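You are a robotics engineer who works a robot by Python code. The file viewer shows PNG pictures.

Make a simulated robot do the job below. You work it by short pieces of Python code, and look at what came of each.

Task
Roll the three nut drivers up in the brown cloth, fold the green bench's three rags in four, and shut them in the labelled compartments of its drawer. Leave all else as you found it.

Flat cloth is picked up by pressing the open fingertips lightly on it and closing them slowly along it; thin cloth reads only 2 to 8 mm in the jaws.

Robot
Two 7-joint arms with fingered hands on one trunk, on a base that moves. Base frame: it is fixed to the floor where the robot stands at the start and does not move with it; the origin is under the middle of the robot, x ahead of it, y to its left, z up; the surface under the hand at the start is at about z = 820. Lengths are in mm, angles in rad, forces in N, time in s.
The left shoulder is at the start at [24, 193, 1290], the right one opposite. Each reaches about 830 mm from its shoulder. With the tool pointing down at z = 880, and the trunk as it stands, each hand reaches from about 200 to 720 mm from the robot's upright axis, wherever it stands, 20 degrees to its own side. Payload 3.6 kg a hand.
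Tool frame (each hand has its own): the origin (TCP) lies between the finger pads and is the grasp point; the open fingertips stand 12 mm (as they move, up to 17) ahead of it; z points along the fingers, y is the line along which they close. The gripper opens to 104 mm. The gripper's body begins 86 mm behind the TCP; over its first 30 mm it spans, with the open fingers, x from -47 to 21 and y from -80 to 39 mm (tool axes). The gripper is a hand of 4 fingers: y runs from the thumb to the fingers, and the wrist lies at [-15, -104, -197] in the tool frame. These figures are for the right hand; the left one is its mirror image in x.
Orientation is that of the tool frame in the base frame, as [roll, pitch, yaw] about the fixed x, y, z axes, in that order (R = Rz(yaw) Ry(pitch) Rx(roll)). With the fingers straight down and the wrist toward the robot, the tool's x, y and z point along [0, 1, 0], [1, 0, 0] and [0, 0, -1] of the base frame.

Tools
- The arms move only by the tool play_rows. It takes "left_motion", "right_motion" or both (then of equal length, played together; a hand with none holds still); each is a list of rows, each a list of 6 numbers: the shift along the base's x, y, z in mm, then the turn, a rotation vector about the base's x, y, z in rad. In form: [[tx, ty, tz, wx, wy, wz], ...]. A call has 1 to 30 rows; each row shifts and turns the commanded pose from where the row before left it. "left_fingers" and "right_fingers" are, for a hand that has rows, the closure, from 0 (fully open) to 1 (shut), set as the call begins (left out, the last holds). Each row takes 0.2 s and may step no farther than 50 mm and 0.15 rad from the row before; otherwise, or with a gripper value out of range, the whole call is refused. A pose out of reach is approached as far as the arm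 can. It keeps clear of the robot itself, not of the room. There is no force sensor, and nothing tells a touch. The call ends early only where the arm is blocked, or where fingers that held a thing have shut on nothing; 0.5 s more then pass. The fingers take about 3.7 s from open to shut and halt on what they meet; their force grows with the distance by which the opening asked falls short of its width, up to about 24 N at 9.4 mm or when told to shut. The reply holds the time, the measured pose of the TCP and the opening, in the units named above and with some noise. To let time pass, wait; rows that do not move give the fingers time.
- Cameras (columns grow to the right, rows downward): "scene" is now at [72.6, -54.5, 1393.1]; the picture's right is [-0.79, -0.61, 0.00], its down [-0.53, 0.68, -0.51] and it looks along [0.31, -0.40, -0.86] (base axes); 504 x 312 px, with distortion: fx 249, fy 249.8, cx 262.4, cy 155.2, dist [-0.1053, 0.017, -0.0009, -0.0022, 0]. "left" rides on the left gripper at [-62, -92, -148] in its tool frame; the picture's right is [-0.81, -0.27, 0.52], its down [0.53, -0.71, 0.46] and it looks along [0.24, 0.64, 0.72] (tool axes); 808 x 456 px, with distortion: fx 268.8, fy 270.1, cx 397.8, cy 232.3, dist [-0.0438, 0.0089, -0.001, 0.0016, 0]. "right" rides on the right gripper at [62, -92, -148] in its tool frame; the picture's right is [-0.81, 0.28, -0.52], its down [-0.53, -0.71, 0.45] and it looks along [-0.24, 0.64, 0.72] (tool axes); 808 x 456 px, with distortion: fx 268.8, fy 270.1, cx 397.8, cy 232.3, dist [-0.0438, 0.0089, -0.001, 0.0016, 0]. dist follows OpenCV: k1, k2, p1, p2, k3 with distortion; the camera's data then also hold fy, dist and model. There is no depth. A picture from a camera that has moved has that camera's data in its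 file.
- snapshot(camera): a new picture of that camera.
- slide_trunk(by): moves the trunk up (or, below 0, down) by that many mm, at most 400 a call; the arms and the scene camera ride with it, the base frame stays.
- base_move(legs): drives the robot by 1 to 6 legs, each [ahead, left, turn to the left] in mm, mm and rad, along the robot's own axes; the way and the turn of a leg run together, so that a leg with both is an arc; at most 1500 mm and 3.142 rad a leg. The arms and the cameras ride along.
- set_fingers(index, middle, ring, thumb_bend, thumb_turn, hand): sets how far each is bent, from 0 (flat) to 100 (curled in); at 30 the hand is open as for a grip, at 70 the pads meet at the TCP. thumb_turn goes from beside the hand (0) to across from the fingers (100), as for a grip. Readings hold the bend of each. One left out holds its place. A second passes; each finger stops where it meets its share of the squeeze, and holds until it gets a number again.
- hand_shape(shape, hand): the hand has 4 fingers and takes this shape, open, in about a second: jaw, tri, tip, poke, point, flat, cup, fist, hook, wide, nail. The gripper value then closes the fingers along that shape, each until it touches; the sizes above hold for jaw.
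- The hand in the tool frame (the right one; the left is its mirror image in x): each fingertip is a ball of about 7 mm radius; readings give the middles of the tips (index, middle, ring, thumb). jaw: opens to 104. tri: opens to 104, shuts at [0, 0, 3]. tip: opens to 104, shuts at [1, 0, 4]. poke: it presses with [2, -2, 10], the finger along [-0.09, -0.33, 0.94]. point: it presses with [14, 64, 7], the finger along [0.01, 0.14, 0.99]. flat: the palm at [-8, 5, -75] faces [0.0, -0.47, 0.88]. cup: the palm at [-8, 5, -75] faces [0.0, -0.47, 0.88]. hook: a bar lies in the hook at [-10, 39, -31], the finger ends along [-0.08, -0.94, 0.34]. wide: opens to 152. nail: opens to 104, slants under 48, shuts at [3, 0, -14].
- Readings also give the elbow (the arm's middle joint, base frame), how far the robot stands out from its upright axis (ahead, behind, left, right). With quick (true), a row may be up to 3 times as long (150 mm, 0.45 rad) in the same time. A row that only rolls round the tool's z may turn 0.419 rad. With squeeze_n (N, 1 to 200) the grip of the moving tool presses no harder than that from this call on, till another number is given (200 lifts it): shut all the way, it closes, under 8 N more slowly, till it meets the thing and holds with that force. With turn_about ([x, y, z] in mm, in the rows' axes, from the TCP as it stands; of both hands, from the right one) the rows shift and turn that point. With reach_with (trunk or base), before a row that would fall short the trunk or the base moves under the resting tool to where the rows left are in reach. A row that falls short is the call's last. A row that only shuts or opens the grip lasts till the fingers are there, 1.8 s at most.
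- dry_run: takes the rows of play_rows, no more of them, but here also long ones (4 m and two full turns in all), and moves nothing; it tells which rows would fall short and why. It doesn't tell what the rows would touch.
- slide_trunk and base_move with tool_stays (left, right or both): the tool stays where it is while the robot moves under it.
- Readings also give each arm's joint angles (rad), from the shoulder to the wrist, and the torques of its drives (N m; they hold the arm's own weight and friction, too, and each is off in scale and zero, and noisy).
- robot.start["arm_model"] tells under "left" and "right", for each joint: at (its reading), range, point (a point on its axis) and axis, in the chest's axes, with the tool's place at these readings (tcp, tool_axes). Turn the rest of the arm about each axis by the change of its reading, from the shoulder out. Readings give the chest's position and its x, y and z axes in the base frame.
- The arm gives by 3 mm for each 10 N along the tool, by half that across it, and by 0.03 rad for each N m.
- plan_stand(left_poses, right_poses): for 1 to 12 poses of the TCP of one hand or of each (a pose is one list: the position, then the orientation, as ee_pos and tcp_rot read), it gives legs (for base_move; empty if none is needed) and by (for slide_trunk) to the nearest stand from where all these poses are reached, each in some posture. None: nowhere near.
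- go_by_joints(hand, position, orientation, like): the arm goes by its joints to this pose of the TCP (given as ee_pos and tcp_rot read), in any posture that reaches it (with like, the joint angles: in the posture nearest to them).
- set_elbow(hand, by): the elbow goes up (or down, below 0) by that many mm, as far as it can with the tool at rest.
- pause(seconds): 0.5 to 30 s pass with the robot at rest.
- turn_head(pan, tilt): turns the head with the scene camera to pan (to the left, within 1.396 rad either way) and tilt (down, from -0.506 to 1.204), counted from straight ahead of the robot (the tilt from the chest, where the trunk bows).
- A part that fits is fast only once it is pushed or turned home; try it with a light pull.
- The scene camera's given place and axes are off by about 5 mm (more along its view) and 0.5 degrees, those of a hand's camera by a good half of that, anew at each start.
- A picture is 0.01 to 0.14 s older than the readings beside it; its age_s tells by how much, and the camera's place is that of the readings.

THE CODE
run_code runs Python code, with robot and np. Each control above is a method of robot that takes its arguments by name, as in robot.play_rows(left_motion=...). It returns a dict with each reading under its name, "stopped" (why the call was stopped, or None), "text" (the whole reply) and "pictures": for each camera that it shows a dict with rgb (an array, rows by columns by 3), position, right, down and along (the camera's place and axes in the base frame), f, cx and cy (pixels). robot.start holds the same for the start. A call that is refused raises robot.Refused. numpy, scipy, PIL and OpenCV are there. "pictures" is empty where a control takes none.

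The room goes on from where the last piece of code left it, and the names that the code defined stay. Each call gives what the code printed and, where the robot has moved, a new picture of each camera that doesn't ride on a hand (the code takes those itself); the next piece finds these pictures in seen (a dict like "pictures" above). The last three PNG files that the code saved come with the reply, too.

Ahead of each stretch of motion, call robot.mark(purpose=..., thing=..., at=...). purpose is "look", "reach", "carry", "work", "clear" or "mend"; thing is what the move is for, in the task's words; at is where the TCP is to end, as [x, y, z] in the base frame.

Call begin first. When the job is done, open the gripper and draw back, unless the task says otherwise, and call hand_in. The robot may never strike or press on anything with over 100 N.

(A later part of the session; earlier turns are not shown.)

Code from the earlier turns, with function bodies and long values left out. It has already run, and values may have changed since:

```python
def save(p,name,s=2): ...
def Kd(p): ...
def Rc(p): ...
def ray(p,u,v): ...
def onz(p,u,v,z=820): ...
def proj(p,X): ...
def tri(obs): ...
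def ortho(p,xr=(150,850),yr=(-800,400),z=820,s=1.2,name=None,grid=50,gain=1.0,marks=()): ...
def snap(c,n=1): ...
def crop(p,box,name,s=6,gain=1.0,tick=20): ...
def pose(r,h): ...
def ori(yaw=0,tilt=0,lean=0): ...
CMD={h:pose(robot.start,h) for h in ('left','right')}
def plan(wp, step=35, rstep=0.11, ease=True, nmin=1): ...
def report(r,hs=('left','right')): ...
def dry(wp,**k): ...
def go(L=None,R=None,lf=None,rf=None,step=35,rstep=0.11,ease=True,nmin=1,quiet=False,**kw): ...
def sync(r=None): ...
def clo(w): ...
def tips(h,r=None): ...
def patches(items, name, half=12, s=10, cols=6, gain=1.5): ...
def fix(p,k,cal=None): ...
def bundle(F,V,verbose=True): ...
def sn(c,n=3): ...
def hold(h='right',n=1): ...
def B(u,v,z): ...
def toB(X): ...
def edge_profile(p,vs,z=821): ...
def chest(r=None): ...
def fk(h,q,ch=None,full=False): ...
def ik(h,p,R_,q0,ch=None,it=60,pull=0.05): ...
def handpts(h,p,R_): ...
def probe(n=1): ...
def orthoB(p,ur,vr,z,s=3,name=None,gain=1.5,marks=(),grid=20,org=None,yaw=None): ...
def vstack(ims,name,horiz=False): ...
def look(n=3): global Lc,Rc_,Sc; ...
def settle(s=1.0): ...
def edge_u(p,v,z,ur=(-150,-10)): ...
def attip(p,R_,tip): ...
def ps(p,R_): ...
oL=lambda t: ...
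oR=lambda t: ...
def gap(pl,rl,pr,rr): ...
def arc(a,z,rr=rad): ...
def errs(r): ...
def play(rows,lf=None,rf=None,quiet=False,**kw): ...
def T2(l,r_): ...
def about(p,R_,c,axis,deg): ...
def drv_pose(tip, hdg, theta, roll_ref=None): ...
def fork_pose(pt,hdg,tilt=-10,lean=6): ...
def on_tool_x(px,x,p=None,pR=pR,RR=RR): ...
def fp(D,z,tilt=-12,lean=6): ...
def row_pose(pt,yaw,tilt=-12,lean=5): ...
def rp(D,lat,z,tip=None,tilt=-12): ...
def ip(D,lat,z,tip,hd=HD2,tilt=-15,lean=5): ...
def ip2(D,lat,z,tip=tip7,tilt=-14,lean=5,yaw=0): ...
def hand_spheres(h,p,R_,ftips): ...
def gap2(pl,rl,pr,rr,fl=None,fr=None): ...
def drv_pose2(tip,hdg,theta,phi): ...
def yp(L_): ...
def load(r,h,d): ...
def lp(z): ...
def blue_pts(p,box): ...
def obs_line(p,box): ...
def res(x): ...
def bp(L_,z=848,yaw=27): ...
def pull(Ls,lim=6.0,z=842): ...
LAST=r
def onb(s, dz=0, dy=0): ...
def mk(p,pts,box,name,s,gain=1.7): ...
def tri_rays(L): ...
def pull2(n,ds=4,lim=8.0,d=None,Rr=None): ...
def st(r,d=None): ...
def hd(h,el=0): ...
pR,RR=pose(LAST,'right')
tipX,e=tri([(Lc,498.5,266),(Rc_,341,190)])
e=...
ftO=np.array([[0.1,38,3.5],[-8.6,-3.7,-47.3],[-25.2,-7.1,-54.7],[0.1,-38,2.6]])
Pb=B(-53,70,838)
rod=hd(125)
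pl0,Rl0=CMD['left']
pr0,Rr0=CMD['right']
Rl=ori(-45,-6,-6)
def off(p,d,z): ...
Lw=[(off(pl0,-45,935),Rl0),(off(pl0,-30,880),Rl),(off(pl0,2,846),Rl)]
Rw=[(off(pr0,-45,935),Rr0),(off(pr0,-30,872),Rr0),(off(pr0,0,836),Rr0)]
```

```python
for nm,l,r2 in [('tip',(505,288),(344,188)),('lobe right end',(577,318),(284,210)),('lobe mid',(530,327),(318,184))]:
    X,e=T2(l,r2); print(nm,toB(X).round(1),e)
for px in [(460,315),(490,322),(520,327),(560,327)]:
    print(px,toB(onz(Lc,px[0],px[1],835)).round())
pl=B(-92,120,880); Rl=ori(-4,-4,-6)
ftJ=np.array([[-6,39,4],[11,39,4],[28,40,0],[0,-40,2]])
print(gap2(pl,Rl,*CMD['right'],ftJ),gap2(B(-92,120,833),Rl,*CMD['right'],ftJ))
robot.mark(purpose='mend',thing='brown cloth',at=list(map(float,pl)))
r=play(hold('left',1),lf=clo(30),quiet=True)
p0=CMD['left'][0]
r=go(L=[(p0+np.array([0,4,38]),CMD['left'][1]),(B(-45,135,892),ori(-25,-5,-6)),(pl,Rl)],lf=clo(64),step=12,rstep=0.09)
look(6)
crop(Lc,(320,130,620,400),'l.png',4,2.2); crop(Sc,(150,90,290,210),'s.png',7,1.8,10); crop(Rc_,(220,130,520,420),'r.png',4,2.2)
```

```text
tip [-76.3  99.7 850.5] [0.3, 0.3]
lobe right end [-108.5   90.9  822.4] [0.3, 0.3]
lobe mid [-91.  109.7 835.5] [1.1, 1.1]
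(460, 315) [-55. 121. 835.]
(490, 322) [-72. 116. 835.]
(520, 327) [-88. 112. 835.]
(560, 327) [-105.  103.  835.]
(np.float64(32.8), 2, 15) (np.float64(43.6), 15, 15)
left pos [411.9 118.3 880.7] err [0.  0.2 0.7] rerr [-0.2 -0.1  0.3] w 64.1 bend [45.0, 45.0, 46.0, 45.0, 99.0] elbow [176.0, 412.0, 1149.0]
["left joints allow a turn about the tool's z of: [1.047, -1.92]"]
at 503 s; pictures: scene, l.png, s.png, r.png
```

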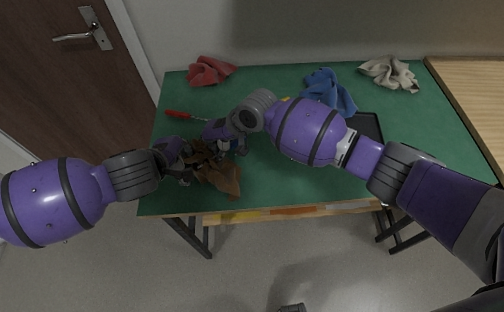

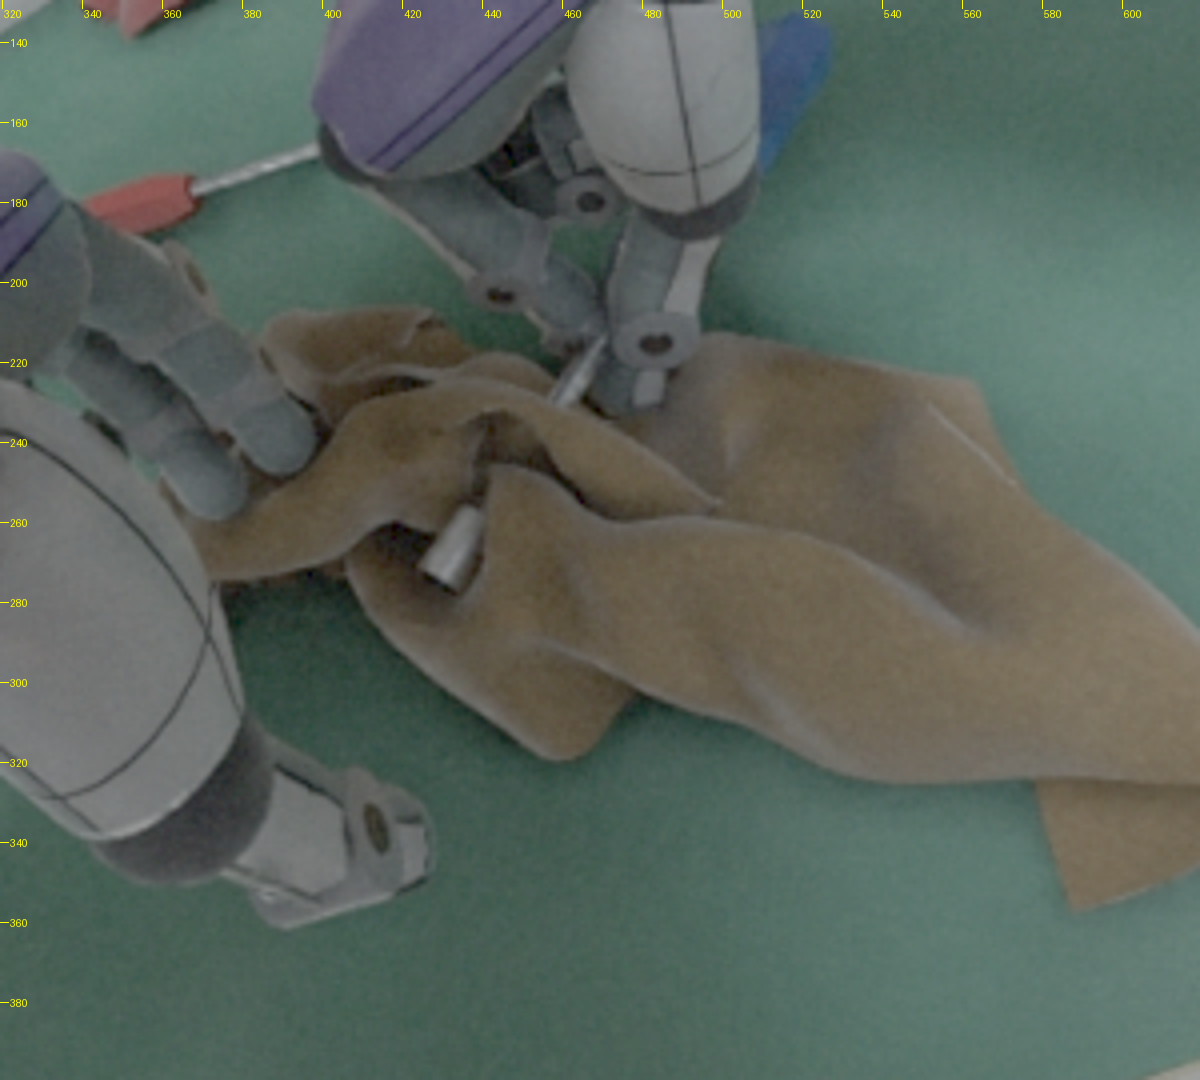

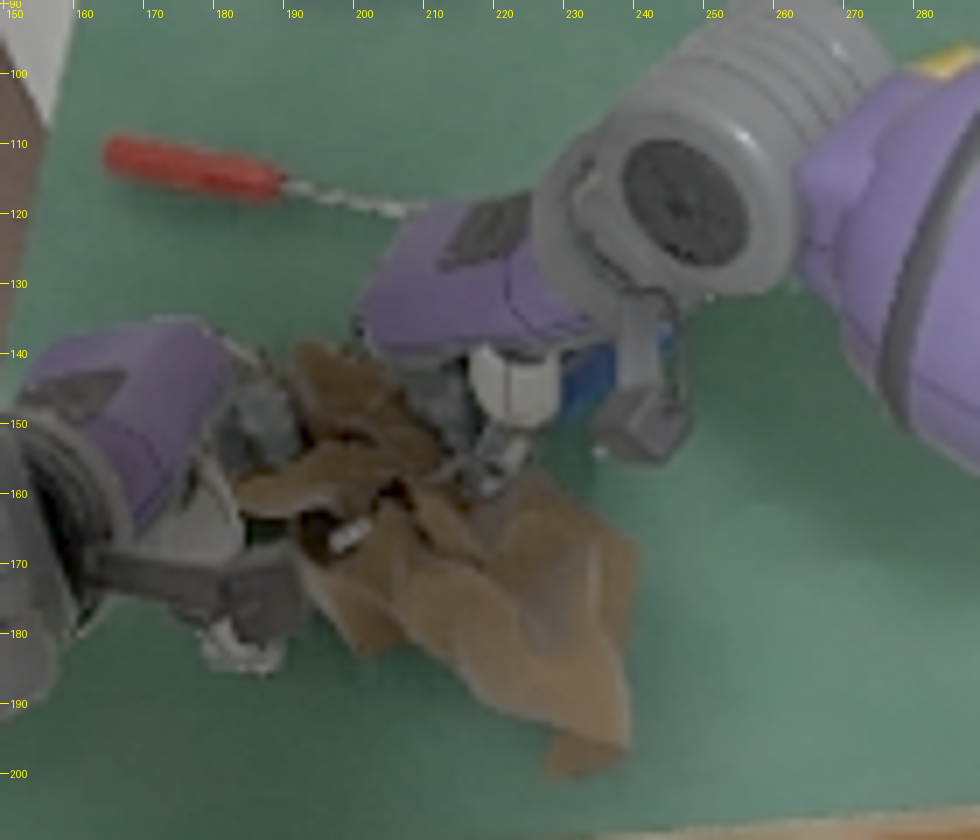

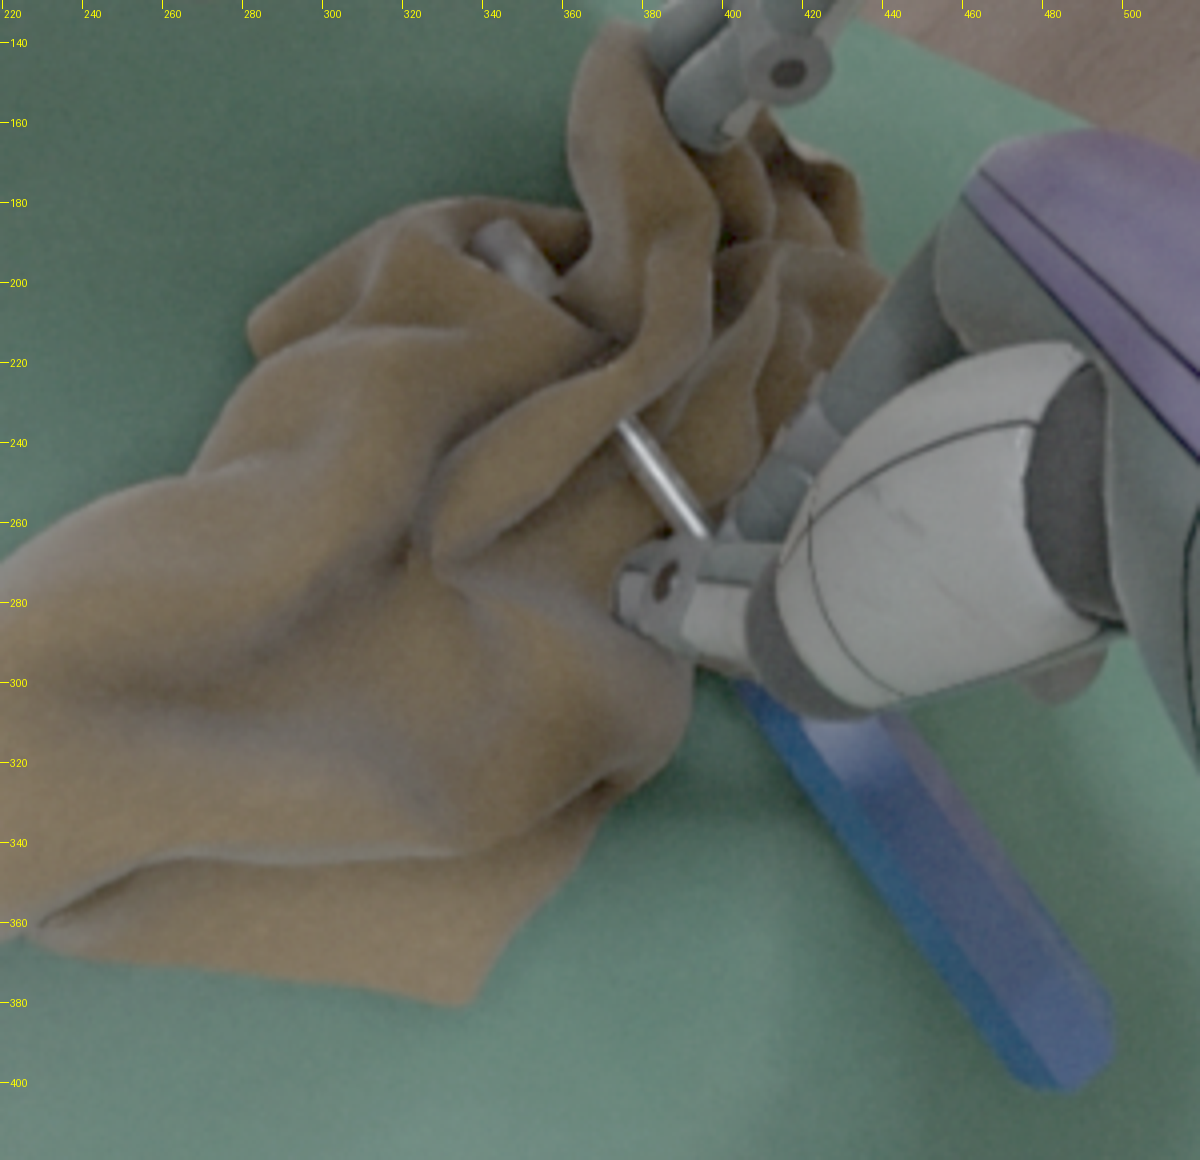

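```python
pr=B(-28,42,1015); Rr=ori(92,0,0); pl=B(-22,185,945); Rl=ori(-22,0,-42)
Lw=[(B(-88,135,915),ori(-6,-4,-12)),(B(-55,180,935),ori(-14,-2,-28)),(pl,Rl)]
p0,R0=CMD['right']; Rw=[(p0+np.array([0,0,6]),R0),(B(-30,42,915),ori(72,0,0)),(pr,Rr)]
print([gap2(*a,*b) for a,b in zip(Lw,Rw)])
robot.mark(purpose='mend',thing='brown cloth',at=list(map(float,pl)))
r=go(L=Lw,R=Rw,lf=clo(50),step=14,rstep=0.09)
r=robot.pause(seconds=1.0)
look(8)
crop(Lc,(340,90,660,400),'l.png',4,2.4); crop(Sc,(150,70,270,200),'s.png',8,2.0,10); crop(Rc_,(200,130,480,400),'r.png',4,2.2)
```

```text
[(np.float64(43.7), 1, 15), (np.float64(82.0), 0, 7), (np.float64(125.1), 1, 12)]
left pos [489.5 173.7 944.6] err [-0.1  0.  -0.4] rerr [-0.1 -0.1  0.2] w 49.3 bend [51.0, 51.0, 51.0, 51.0, 100.0] elbow [186.0, 423.0, 1184.0]
right pos [ 466.3   33.  1016.5] err [0.8 0.4 1.5] rerr [-0.1 -0.   0.3] w 0.0 bend [72.0, 100.0, 100.0, 70.0, 97.0] elbow [275.0, -259.0, 1151.0]
["left joints allow a turn about the tool's z of: [0.873, -2.443]", "right joints allow a turn about the tool's z of: [2.094, -1.047]"]
at 508 s; pictures: scene, l.png, s.png, r.png
```

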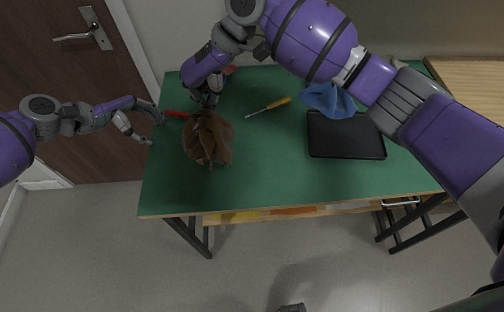

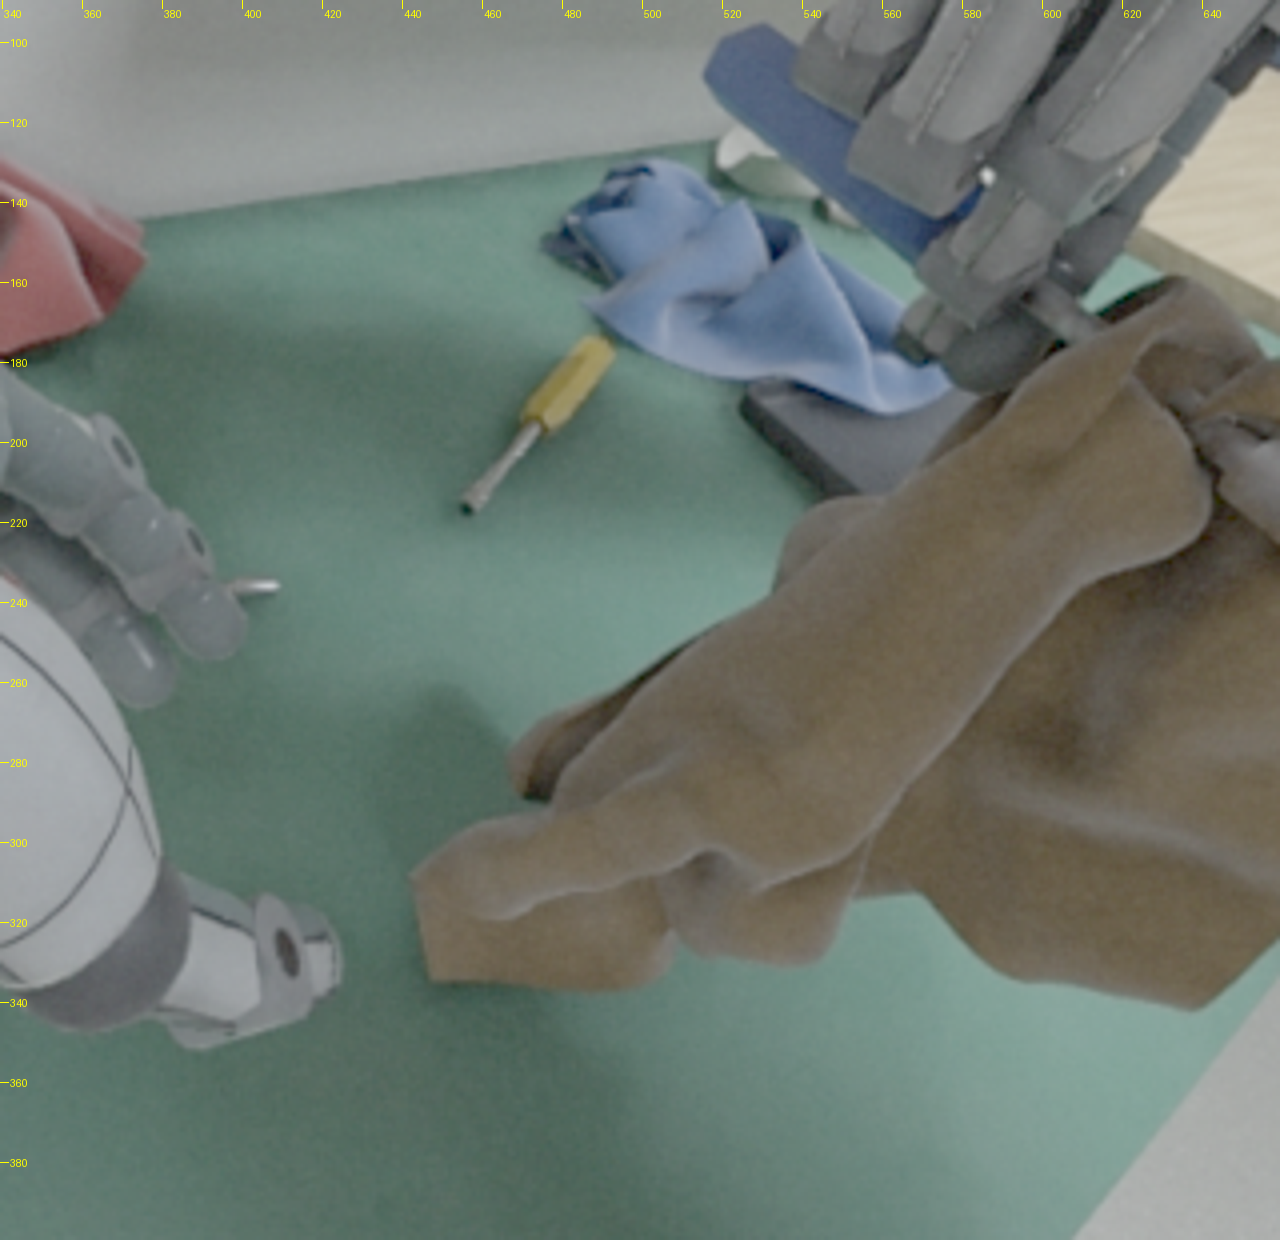

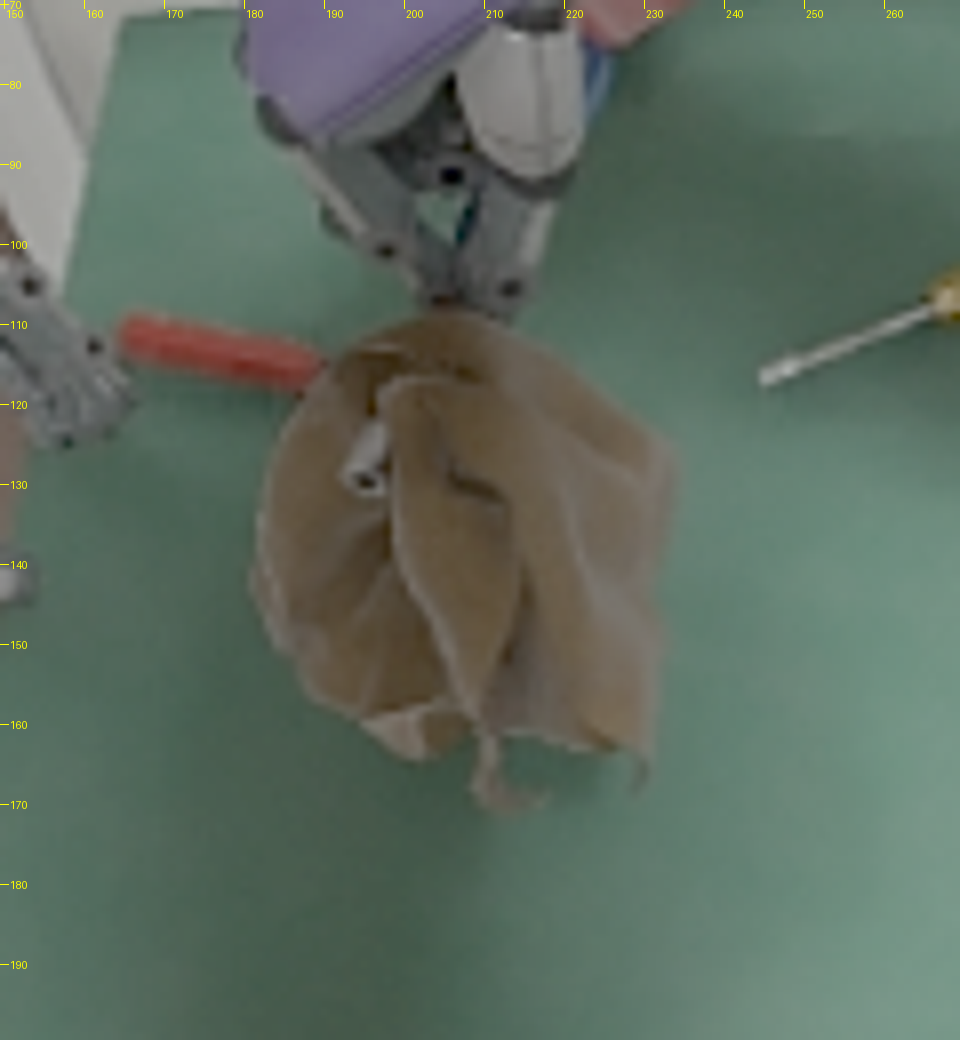

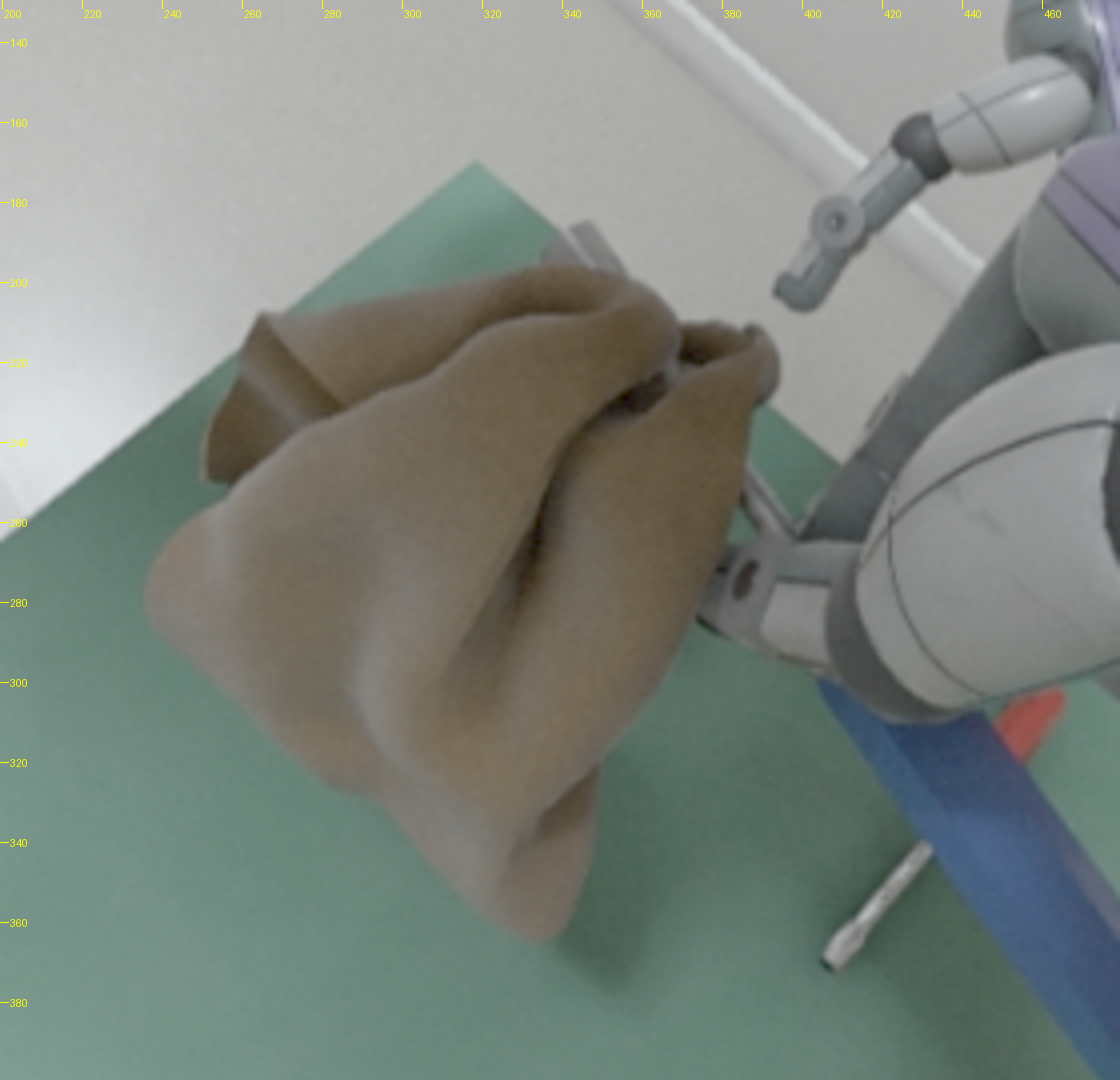

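```python
crop(Lc,(430,120,808,456),'l.png',4,2.4)
for nm,ob in [('C',[(Rc_,265,208),(Sc,217,169)]),('Bc',[(Rc_,237,278),(Sc,229,168)])]:
    X,e=tri(ob); print(nm,toB(X).round(),e,proj(Lc,X).round())
print(toB(Lc['position']))
```

```text
C [-144.   39.  962.] [11.8, 11.8] [673. 331.]
Bc [-124.    9.  917.] [0.4, 0.4] [617. 319.]
[-101.54315304  258.45398003 1099.44680732]
at 508 s; pictures: l.png
```

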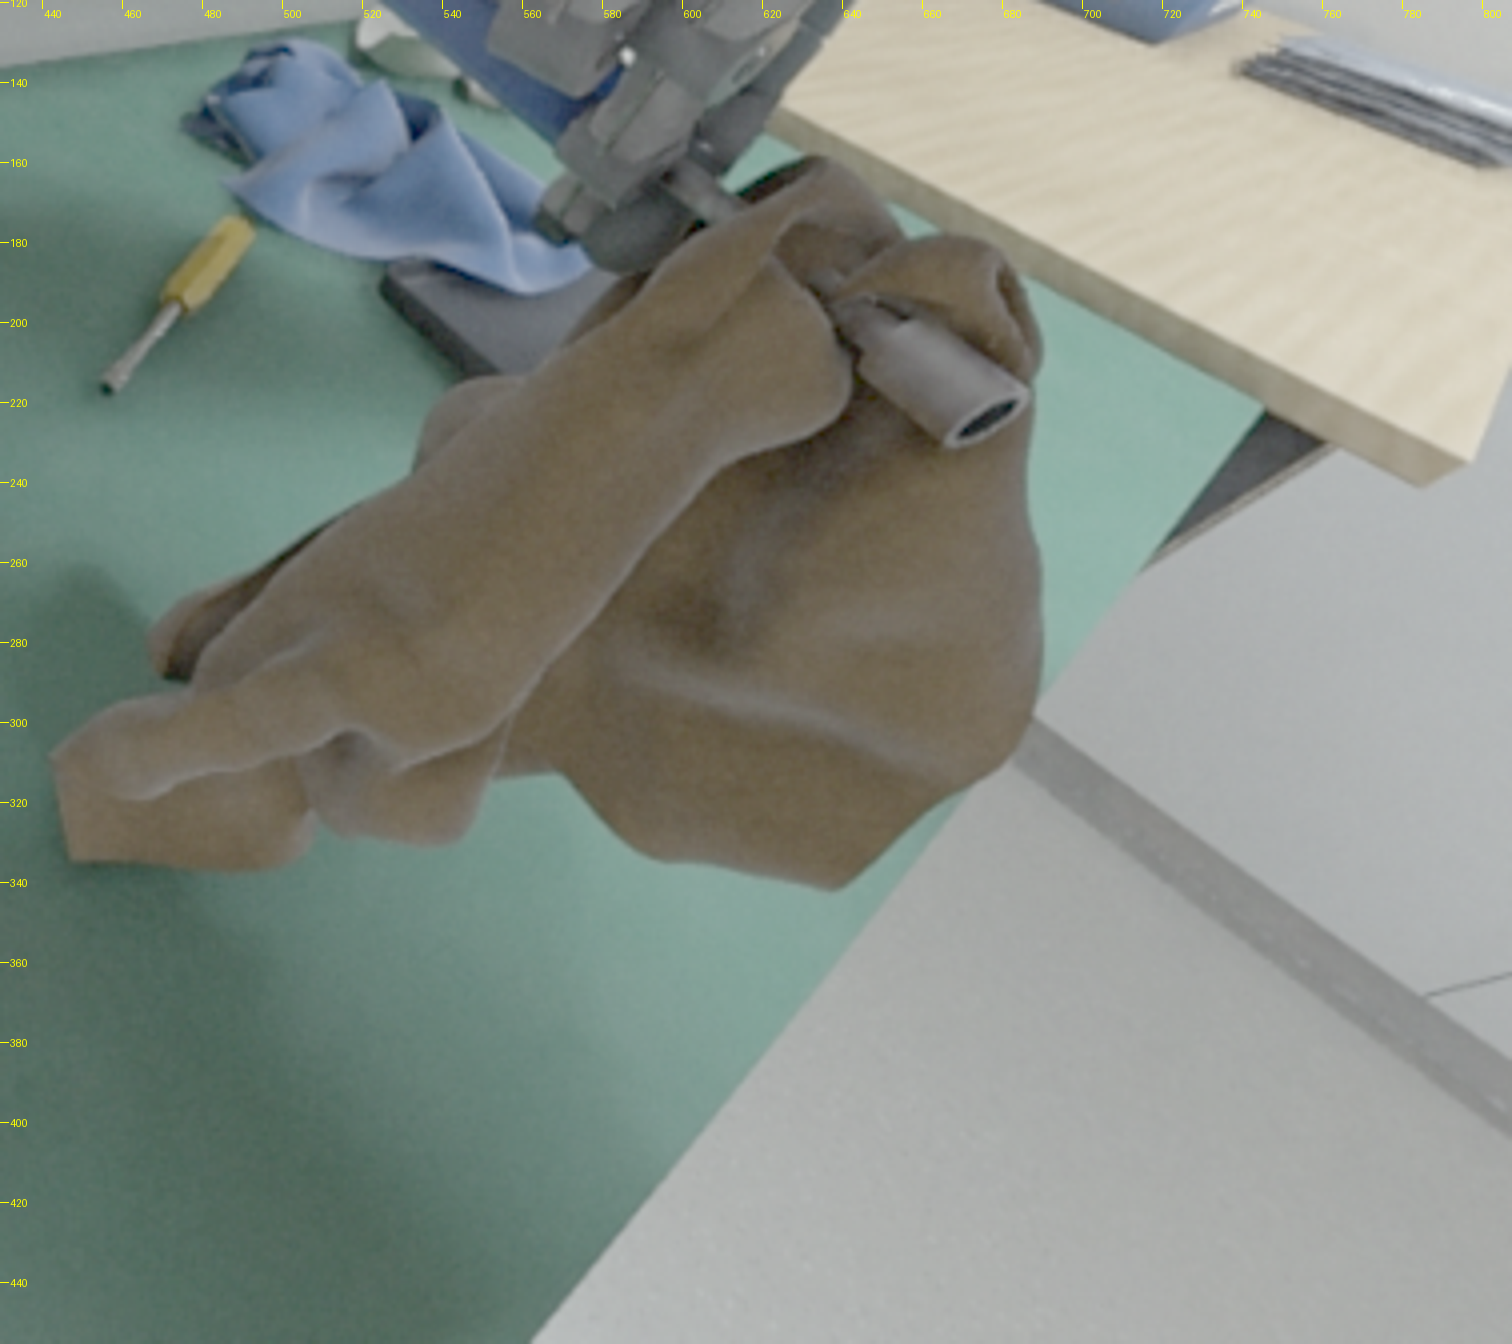

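```python
def curve_match(pa,A,pb,Bc_):
    Bc_=np.array(Bc_,float); t=np.linspace(0,len(Bc_)-1,200); Bi=np.stack([np.interp(t,np.arange(len(Bc_)),Bc_[:,k]) for k in (0,1)],1)
    for a in A:
        best=min((tri([(pa,*a),(pb,*b)])[1][0],i) for i,b in enumerate(Bi))
        X,e=tri([(pa,*a),(pb,*Bi[best[1]])]); print(a,Bi[best[1]].round(1),toB(X).round(),e,proj(Rc_,X).round())
curve_match(Lc,[(686,240),(690,270),(686,298),(675,314),(655,326),(637,342),(595,335)],Sc,[(198.5,125),(199,135),(203,147),(208,156),(210,162),(209,168),(217,170)])
print(tri([(Lc,637,342),(Rc_,250,249)]),toB(tri([(Lc,637,342),(Rc_,250,249)])[0]))
print(toB(tri([(Lc,680,310),(Rc_,265,208)])[0]),tri([(Lc,680,310),(Rc_,265,208)])[1])
print(toB(tri([(Lc,676,224),(Rc_,341,190)])[0]),toB(tri([(Lc,447,334),(Sc,201,164)])[0]))
crop(Sc,(175,105,240,180),'s.png',14,2.2,10)
```

```text
(686, 240) [199.  134.9] [-107.   55. 1021.] [0.1, 0.1] [322. 192.]
(690, 270) [202.1 144.3] [-120.   51. 1007.] [0.1, 0.1] [298. 194.]
(686, 298) [207.  154.2] [-131.   45.  989.] [0.1, 0.1] [274. 203.]
(675, 314) [209.4 160.1] [-136.   42.  974.] [0.0, 0.0] [264. 211.]
(655, 326) [209.7 163.9] [-136.   44.  960.] [0.1, 0.1] [263. 219.]
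(637, 342) [209. 168.] [-138.   49.  944.] [1.0, 1.0] [263. 224.]
(595, 335) [209.2 166.6] [-121.   53.  924.] [0.0, 0.0] [277. 243.]
(array([355.66307501,  35.60439634, 928.64463932]), [4.7, 4.7]) [-137.29014376   31.01103972  928.64463932]
[-135.69490679   42.38912955  978.65077863] [0.1, 0.1]
[ -98.11012758   61.51907094 1027.56672822] [-41.73969295 100.01449867 811.29343695]
at 508 s; pictures: s.png
```

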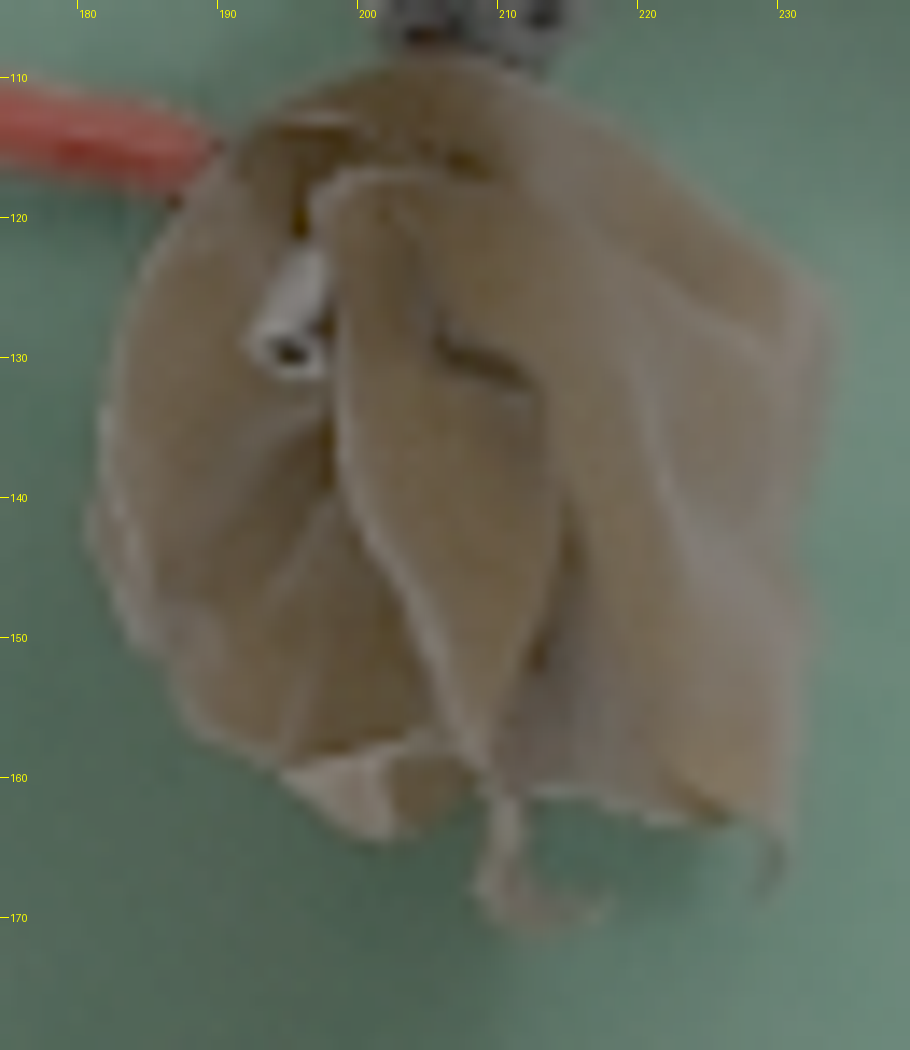

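```python
pR,RR=pose(LAST,'right')
bite_t=RR.inv().apply(B(-123,47,985)-pR); P4_t=RR.inv().apply(B(-74,55,1028)-pR); print(bite_t,P4_t)
Rr=ori(8,0,0); pr=B(-70,10,1015); pb_=pr+Rr.apply(bite_t); print(toB(pb_))
Rl=ori(20,0,-52); zl=Rl.apply([0,0,1]); pl=pb_-62*zl
print(gap2(pl,Rl,pr,Rr),gap2(pb_,Rl,pr,Rr))
robot.mark(purpose='mend',thing='brown cloth',at=list(map(float,pl)))
p0,R0=CMD['left']; q0,Q0=CMD['right']
r=go(R=[((q0+pr)/2+np.array([0,-15,0]),ori(50,0,0)),(pr,Rr)],L=[(B(-70,205,995),ori(0,0,-47)),(pl,Rl)],lf=clo(44),step=14,rstep=0.09)
r=robot.pause(seconds=1.0)
look(8)
crop(Lc,(340,130,660,430),'l.png',4,2.4); crop(Sc,(150,90,280,220),'s.png',8,2.0,10); crop(Rc_,(180,100,460,400),'r.png',4,2.2)
```

```text
[93.69800979 20.42287793 31.46751335] [ 44.0499055   20.09799629 -11.53202376]
[-75.02534121 105.76615753 983.53248665]
(np.float64(93.2), 28, 28) (np.float64(53.8), 28, 28)
left pos [ 409.6  147.6 1022.1] err [-0.6 -0.2  0.4] rerr [-0.3  0.1  0.1] w 43.1 bend [53.0, 53.0, 53.0, 54.0, 100.0] elbow [75.0, 483.0, 1197.0]
right pos [ 421.4    6.6 1016. ] err [1.7 0.4 1. ] rerr [-0.2 -0.  -0. ] w 0.0 bend [72.0, 100.0, 100.0, 70.0, 97.0] elbow [235.0, -272.0, 1095.0]
["left joints allow a turn about the tool's z of: [6.283, -1.92]", "right joints allow a turn about the tool's z of: [1.745, -3.84]"]
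at 514 s; pictures: scene, l.png, s.png, r.png
```

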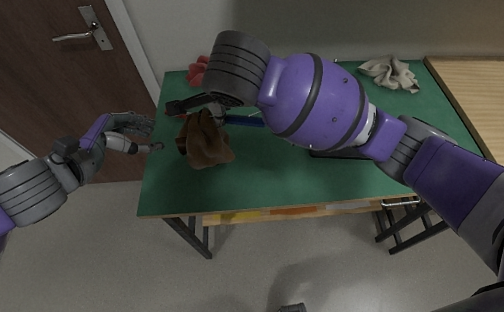

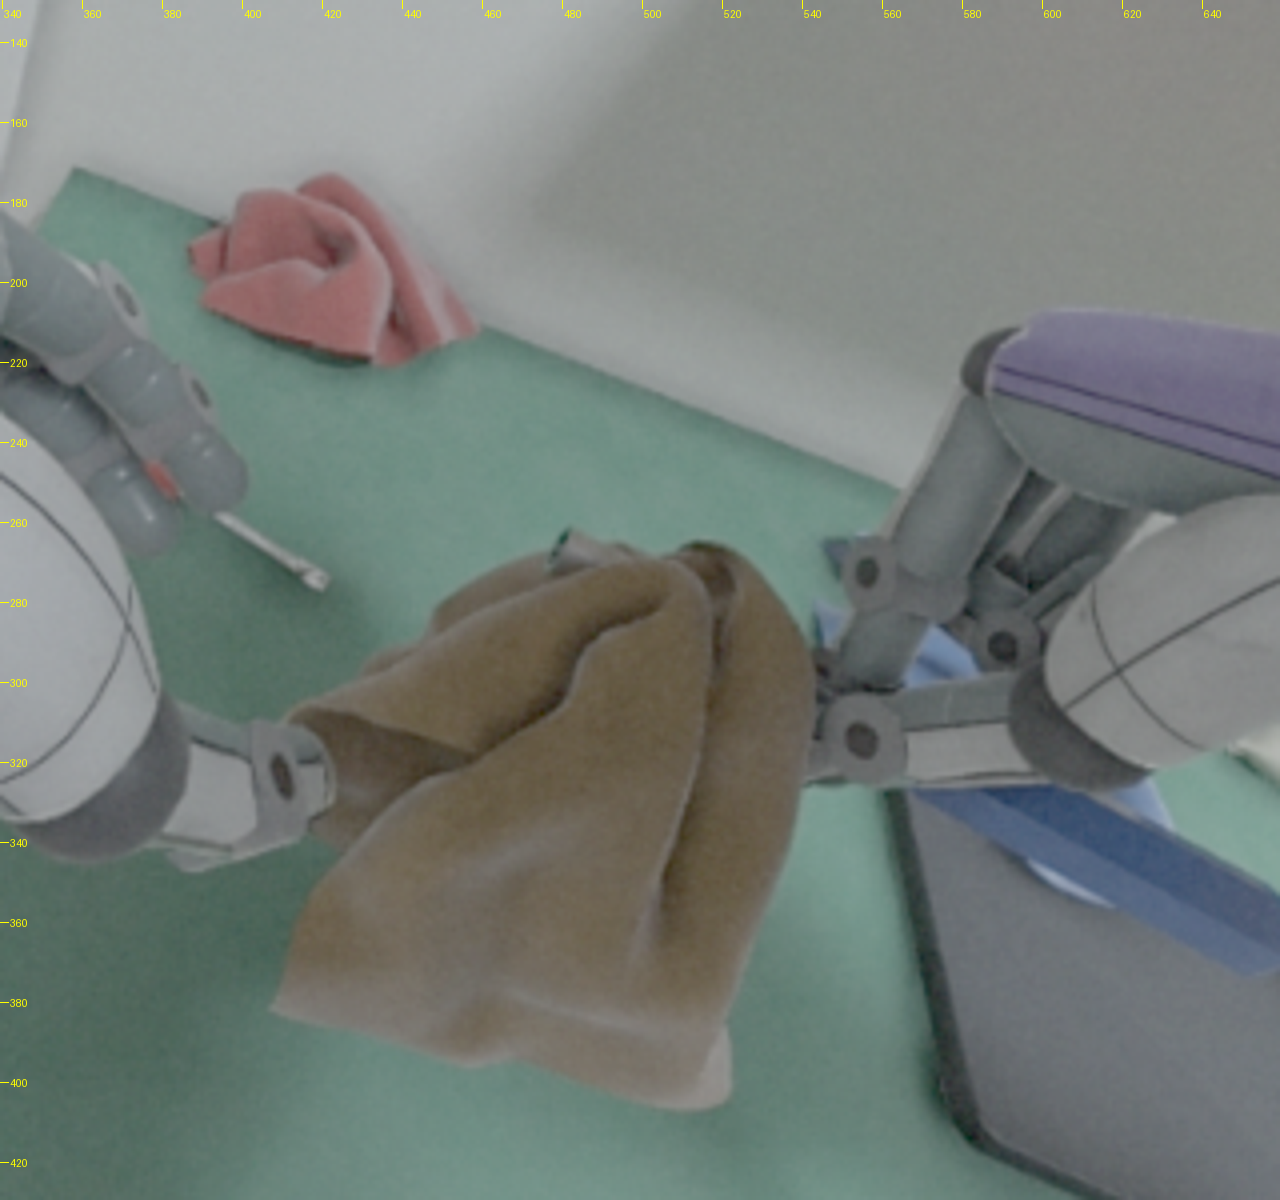

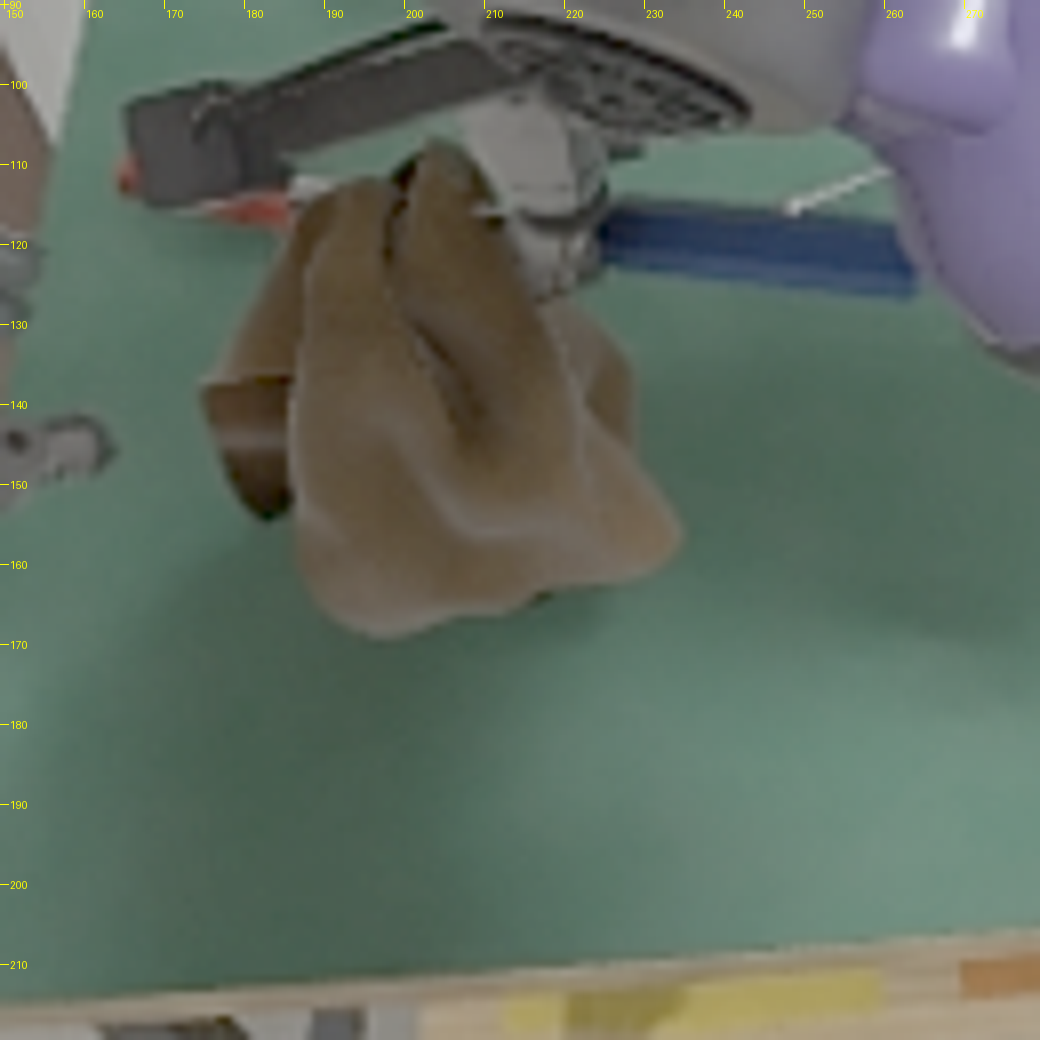

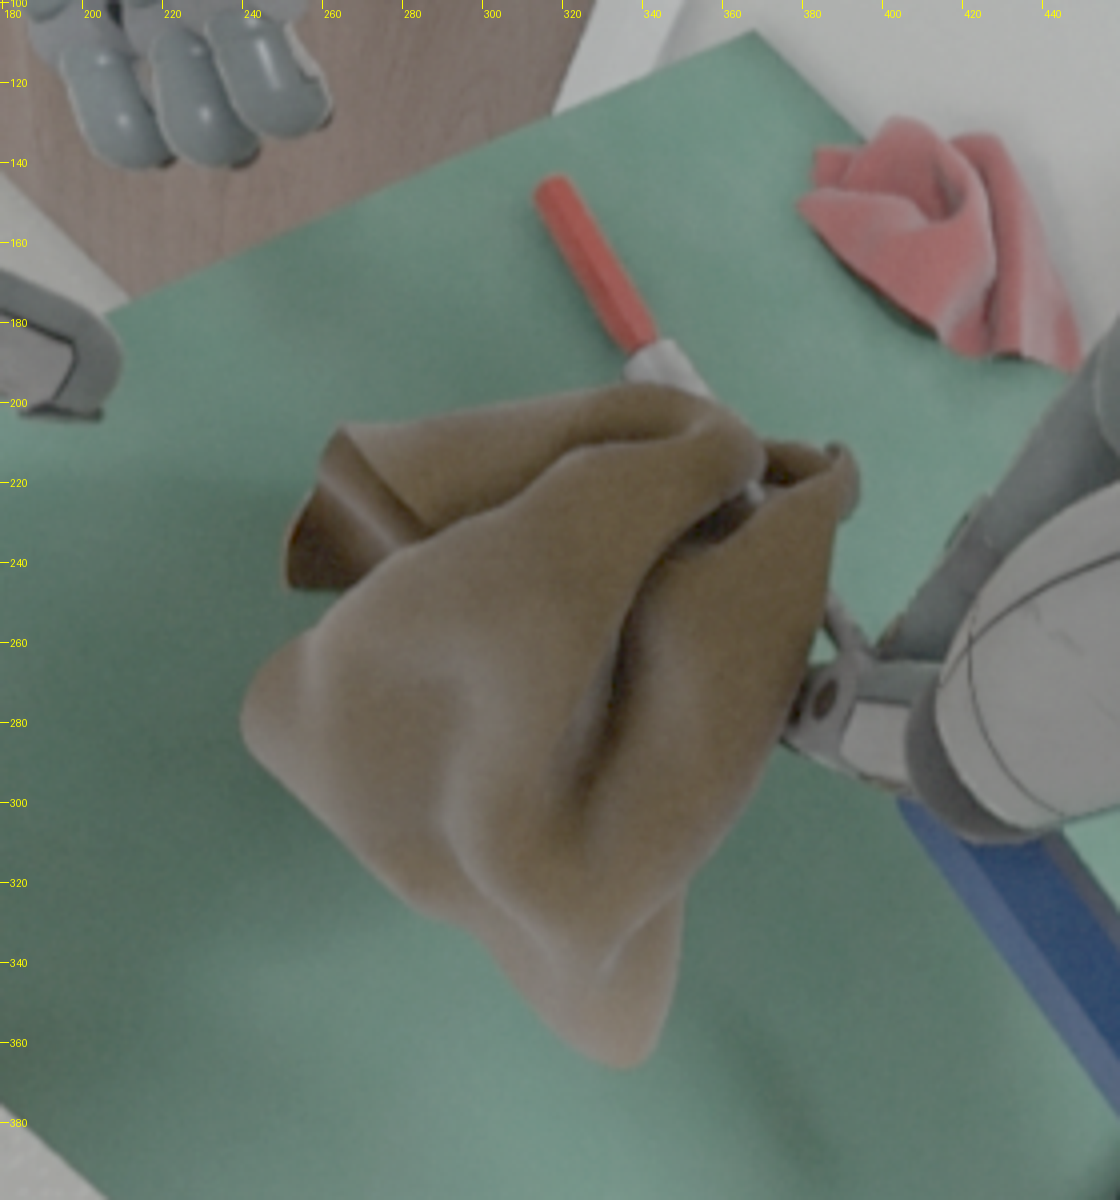

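```python
Rr=ori(132,0,0); pr=B(-75,55,1015)
Rl=ori(-38,-8,-48); pl=B(-35,190,955)
p0,R0=CMD['left']; q0,Q0=CMD['right']
Rw=[(B(-70,10,1015),ori(50,0,0)),(B(-70,30,1015),ori(92,0,0)),(pr,Rr)]
Lw=[(B(-70,190,1010),ori(2,0,-52)),(B(-50,200,980),ori(-18,-4,-50)),(pl,Rl)]
print([gap2(*a,*b) for a,b in zip(Lw,Rw)], np.linalg.norm(pl+Rl.apply([15,-104,-197])-np.array([0,193,1290])))
robot.mark(purpose='mend',thing='brown cloth',at=list(map(float,pl)))
r=go(R=Rw,L=Lw,step=14,rstep=0.1)
r=robot.pause(seconds=1.0)
look(8)
crop(Lc,(360,130,720,440),'l.png',4,2.4); crop(Sc,(150,90,280,220),'s.png',8,2.0,10); print(toB(Lc['position']))
```

```text
[(np.float64(144.5), 0, 7), (np.float64(130.6), 0, 7), (np.float64(116.0), 0, 12)] 562.62275608879
left pos [475.9 180.1 955.4] err [-1.4 -0.2  0.4] rerr [ 0.3  0.2 -0.1] w 43.1 bend [53.0, 53.0, 53.0, 54.0, 100.0] elbow [194.0, 368.0, 1114.0]
right pos [ 421.8   51.6 1016.4] err [1.3 0.1 1.4] rerr [0.  0.  0.1] w 0.0 bend [72.0, 100.0, 100.0, 70.0, 97.0] elbow [292.0, -210.0, 1172.0]
["left joints allow a turn about the tool's z of: [0.349, -2.618]", "right joints allow a turn about the tool's z of: [2.618, -1.571]"]
[ -99.26890281  305.44152259 1090.19642396]
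at 522 s; pictures: scene, l.png, s.png
```

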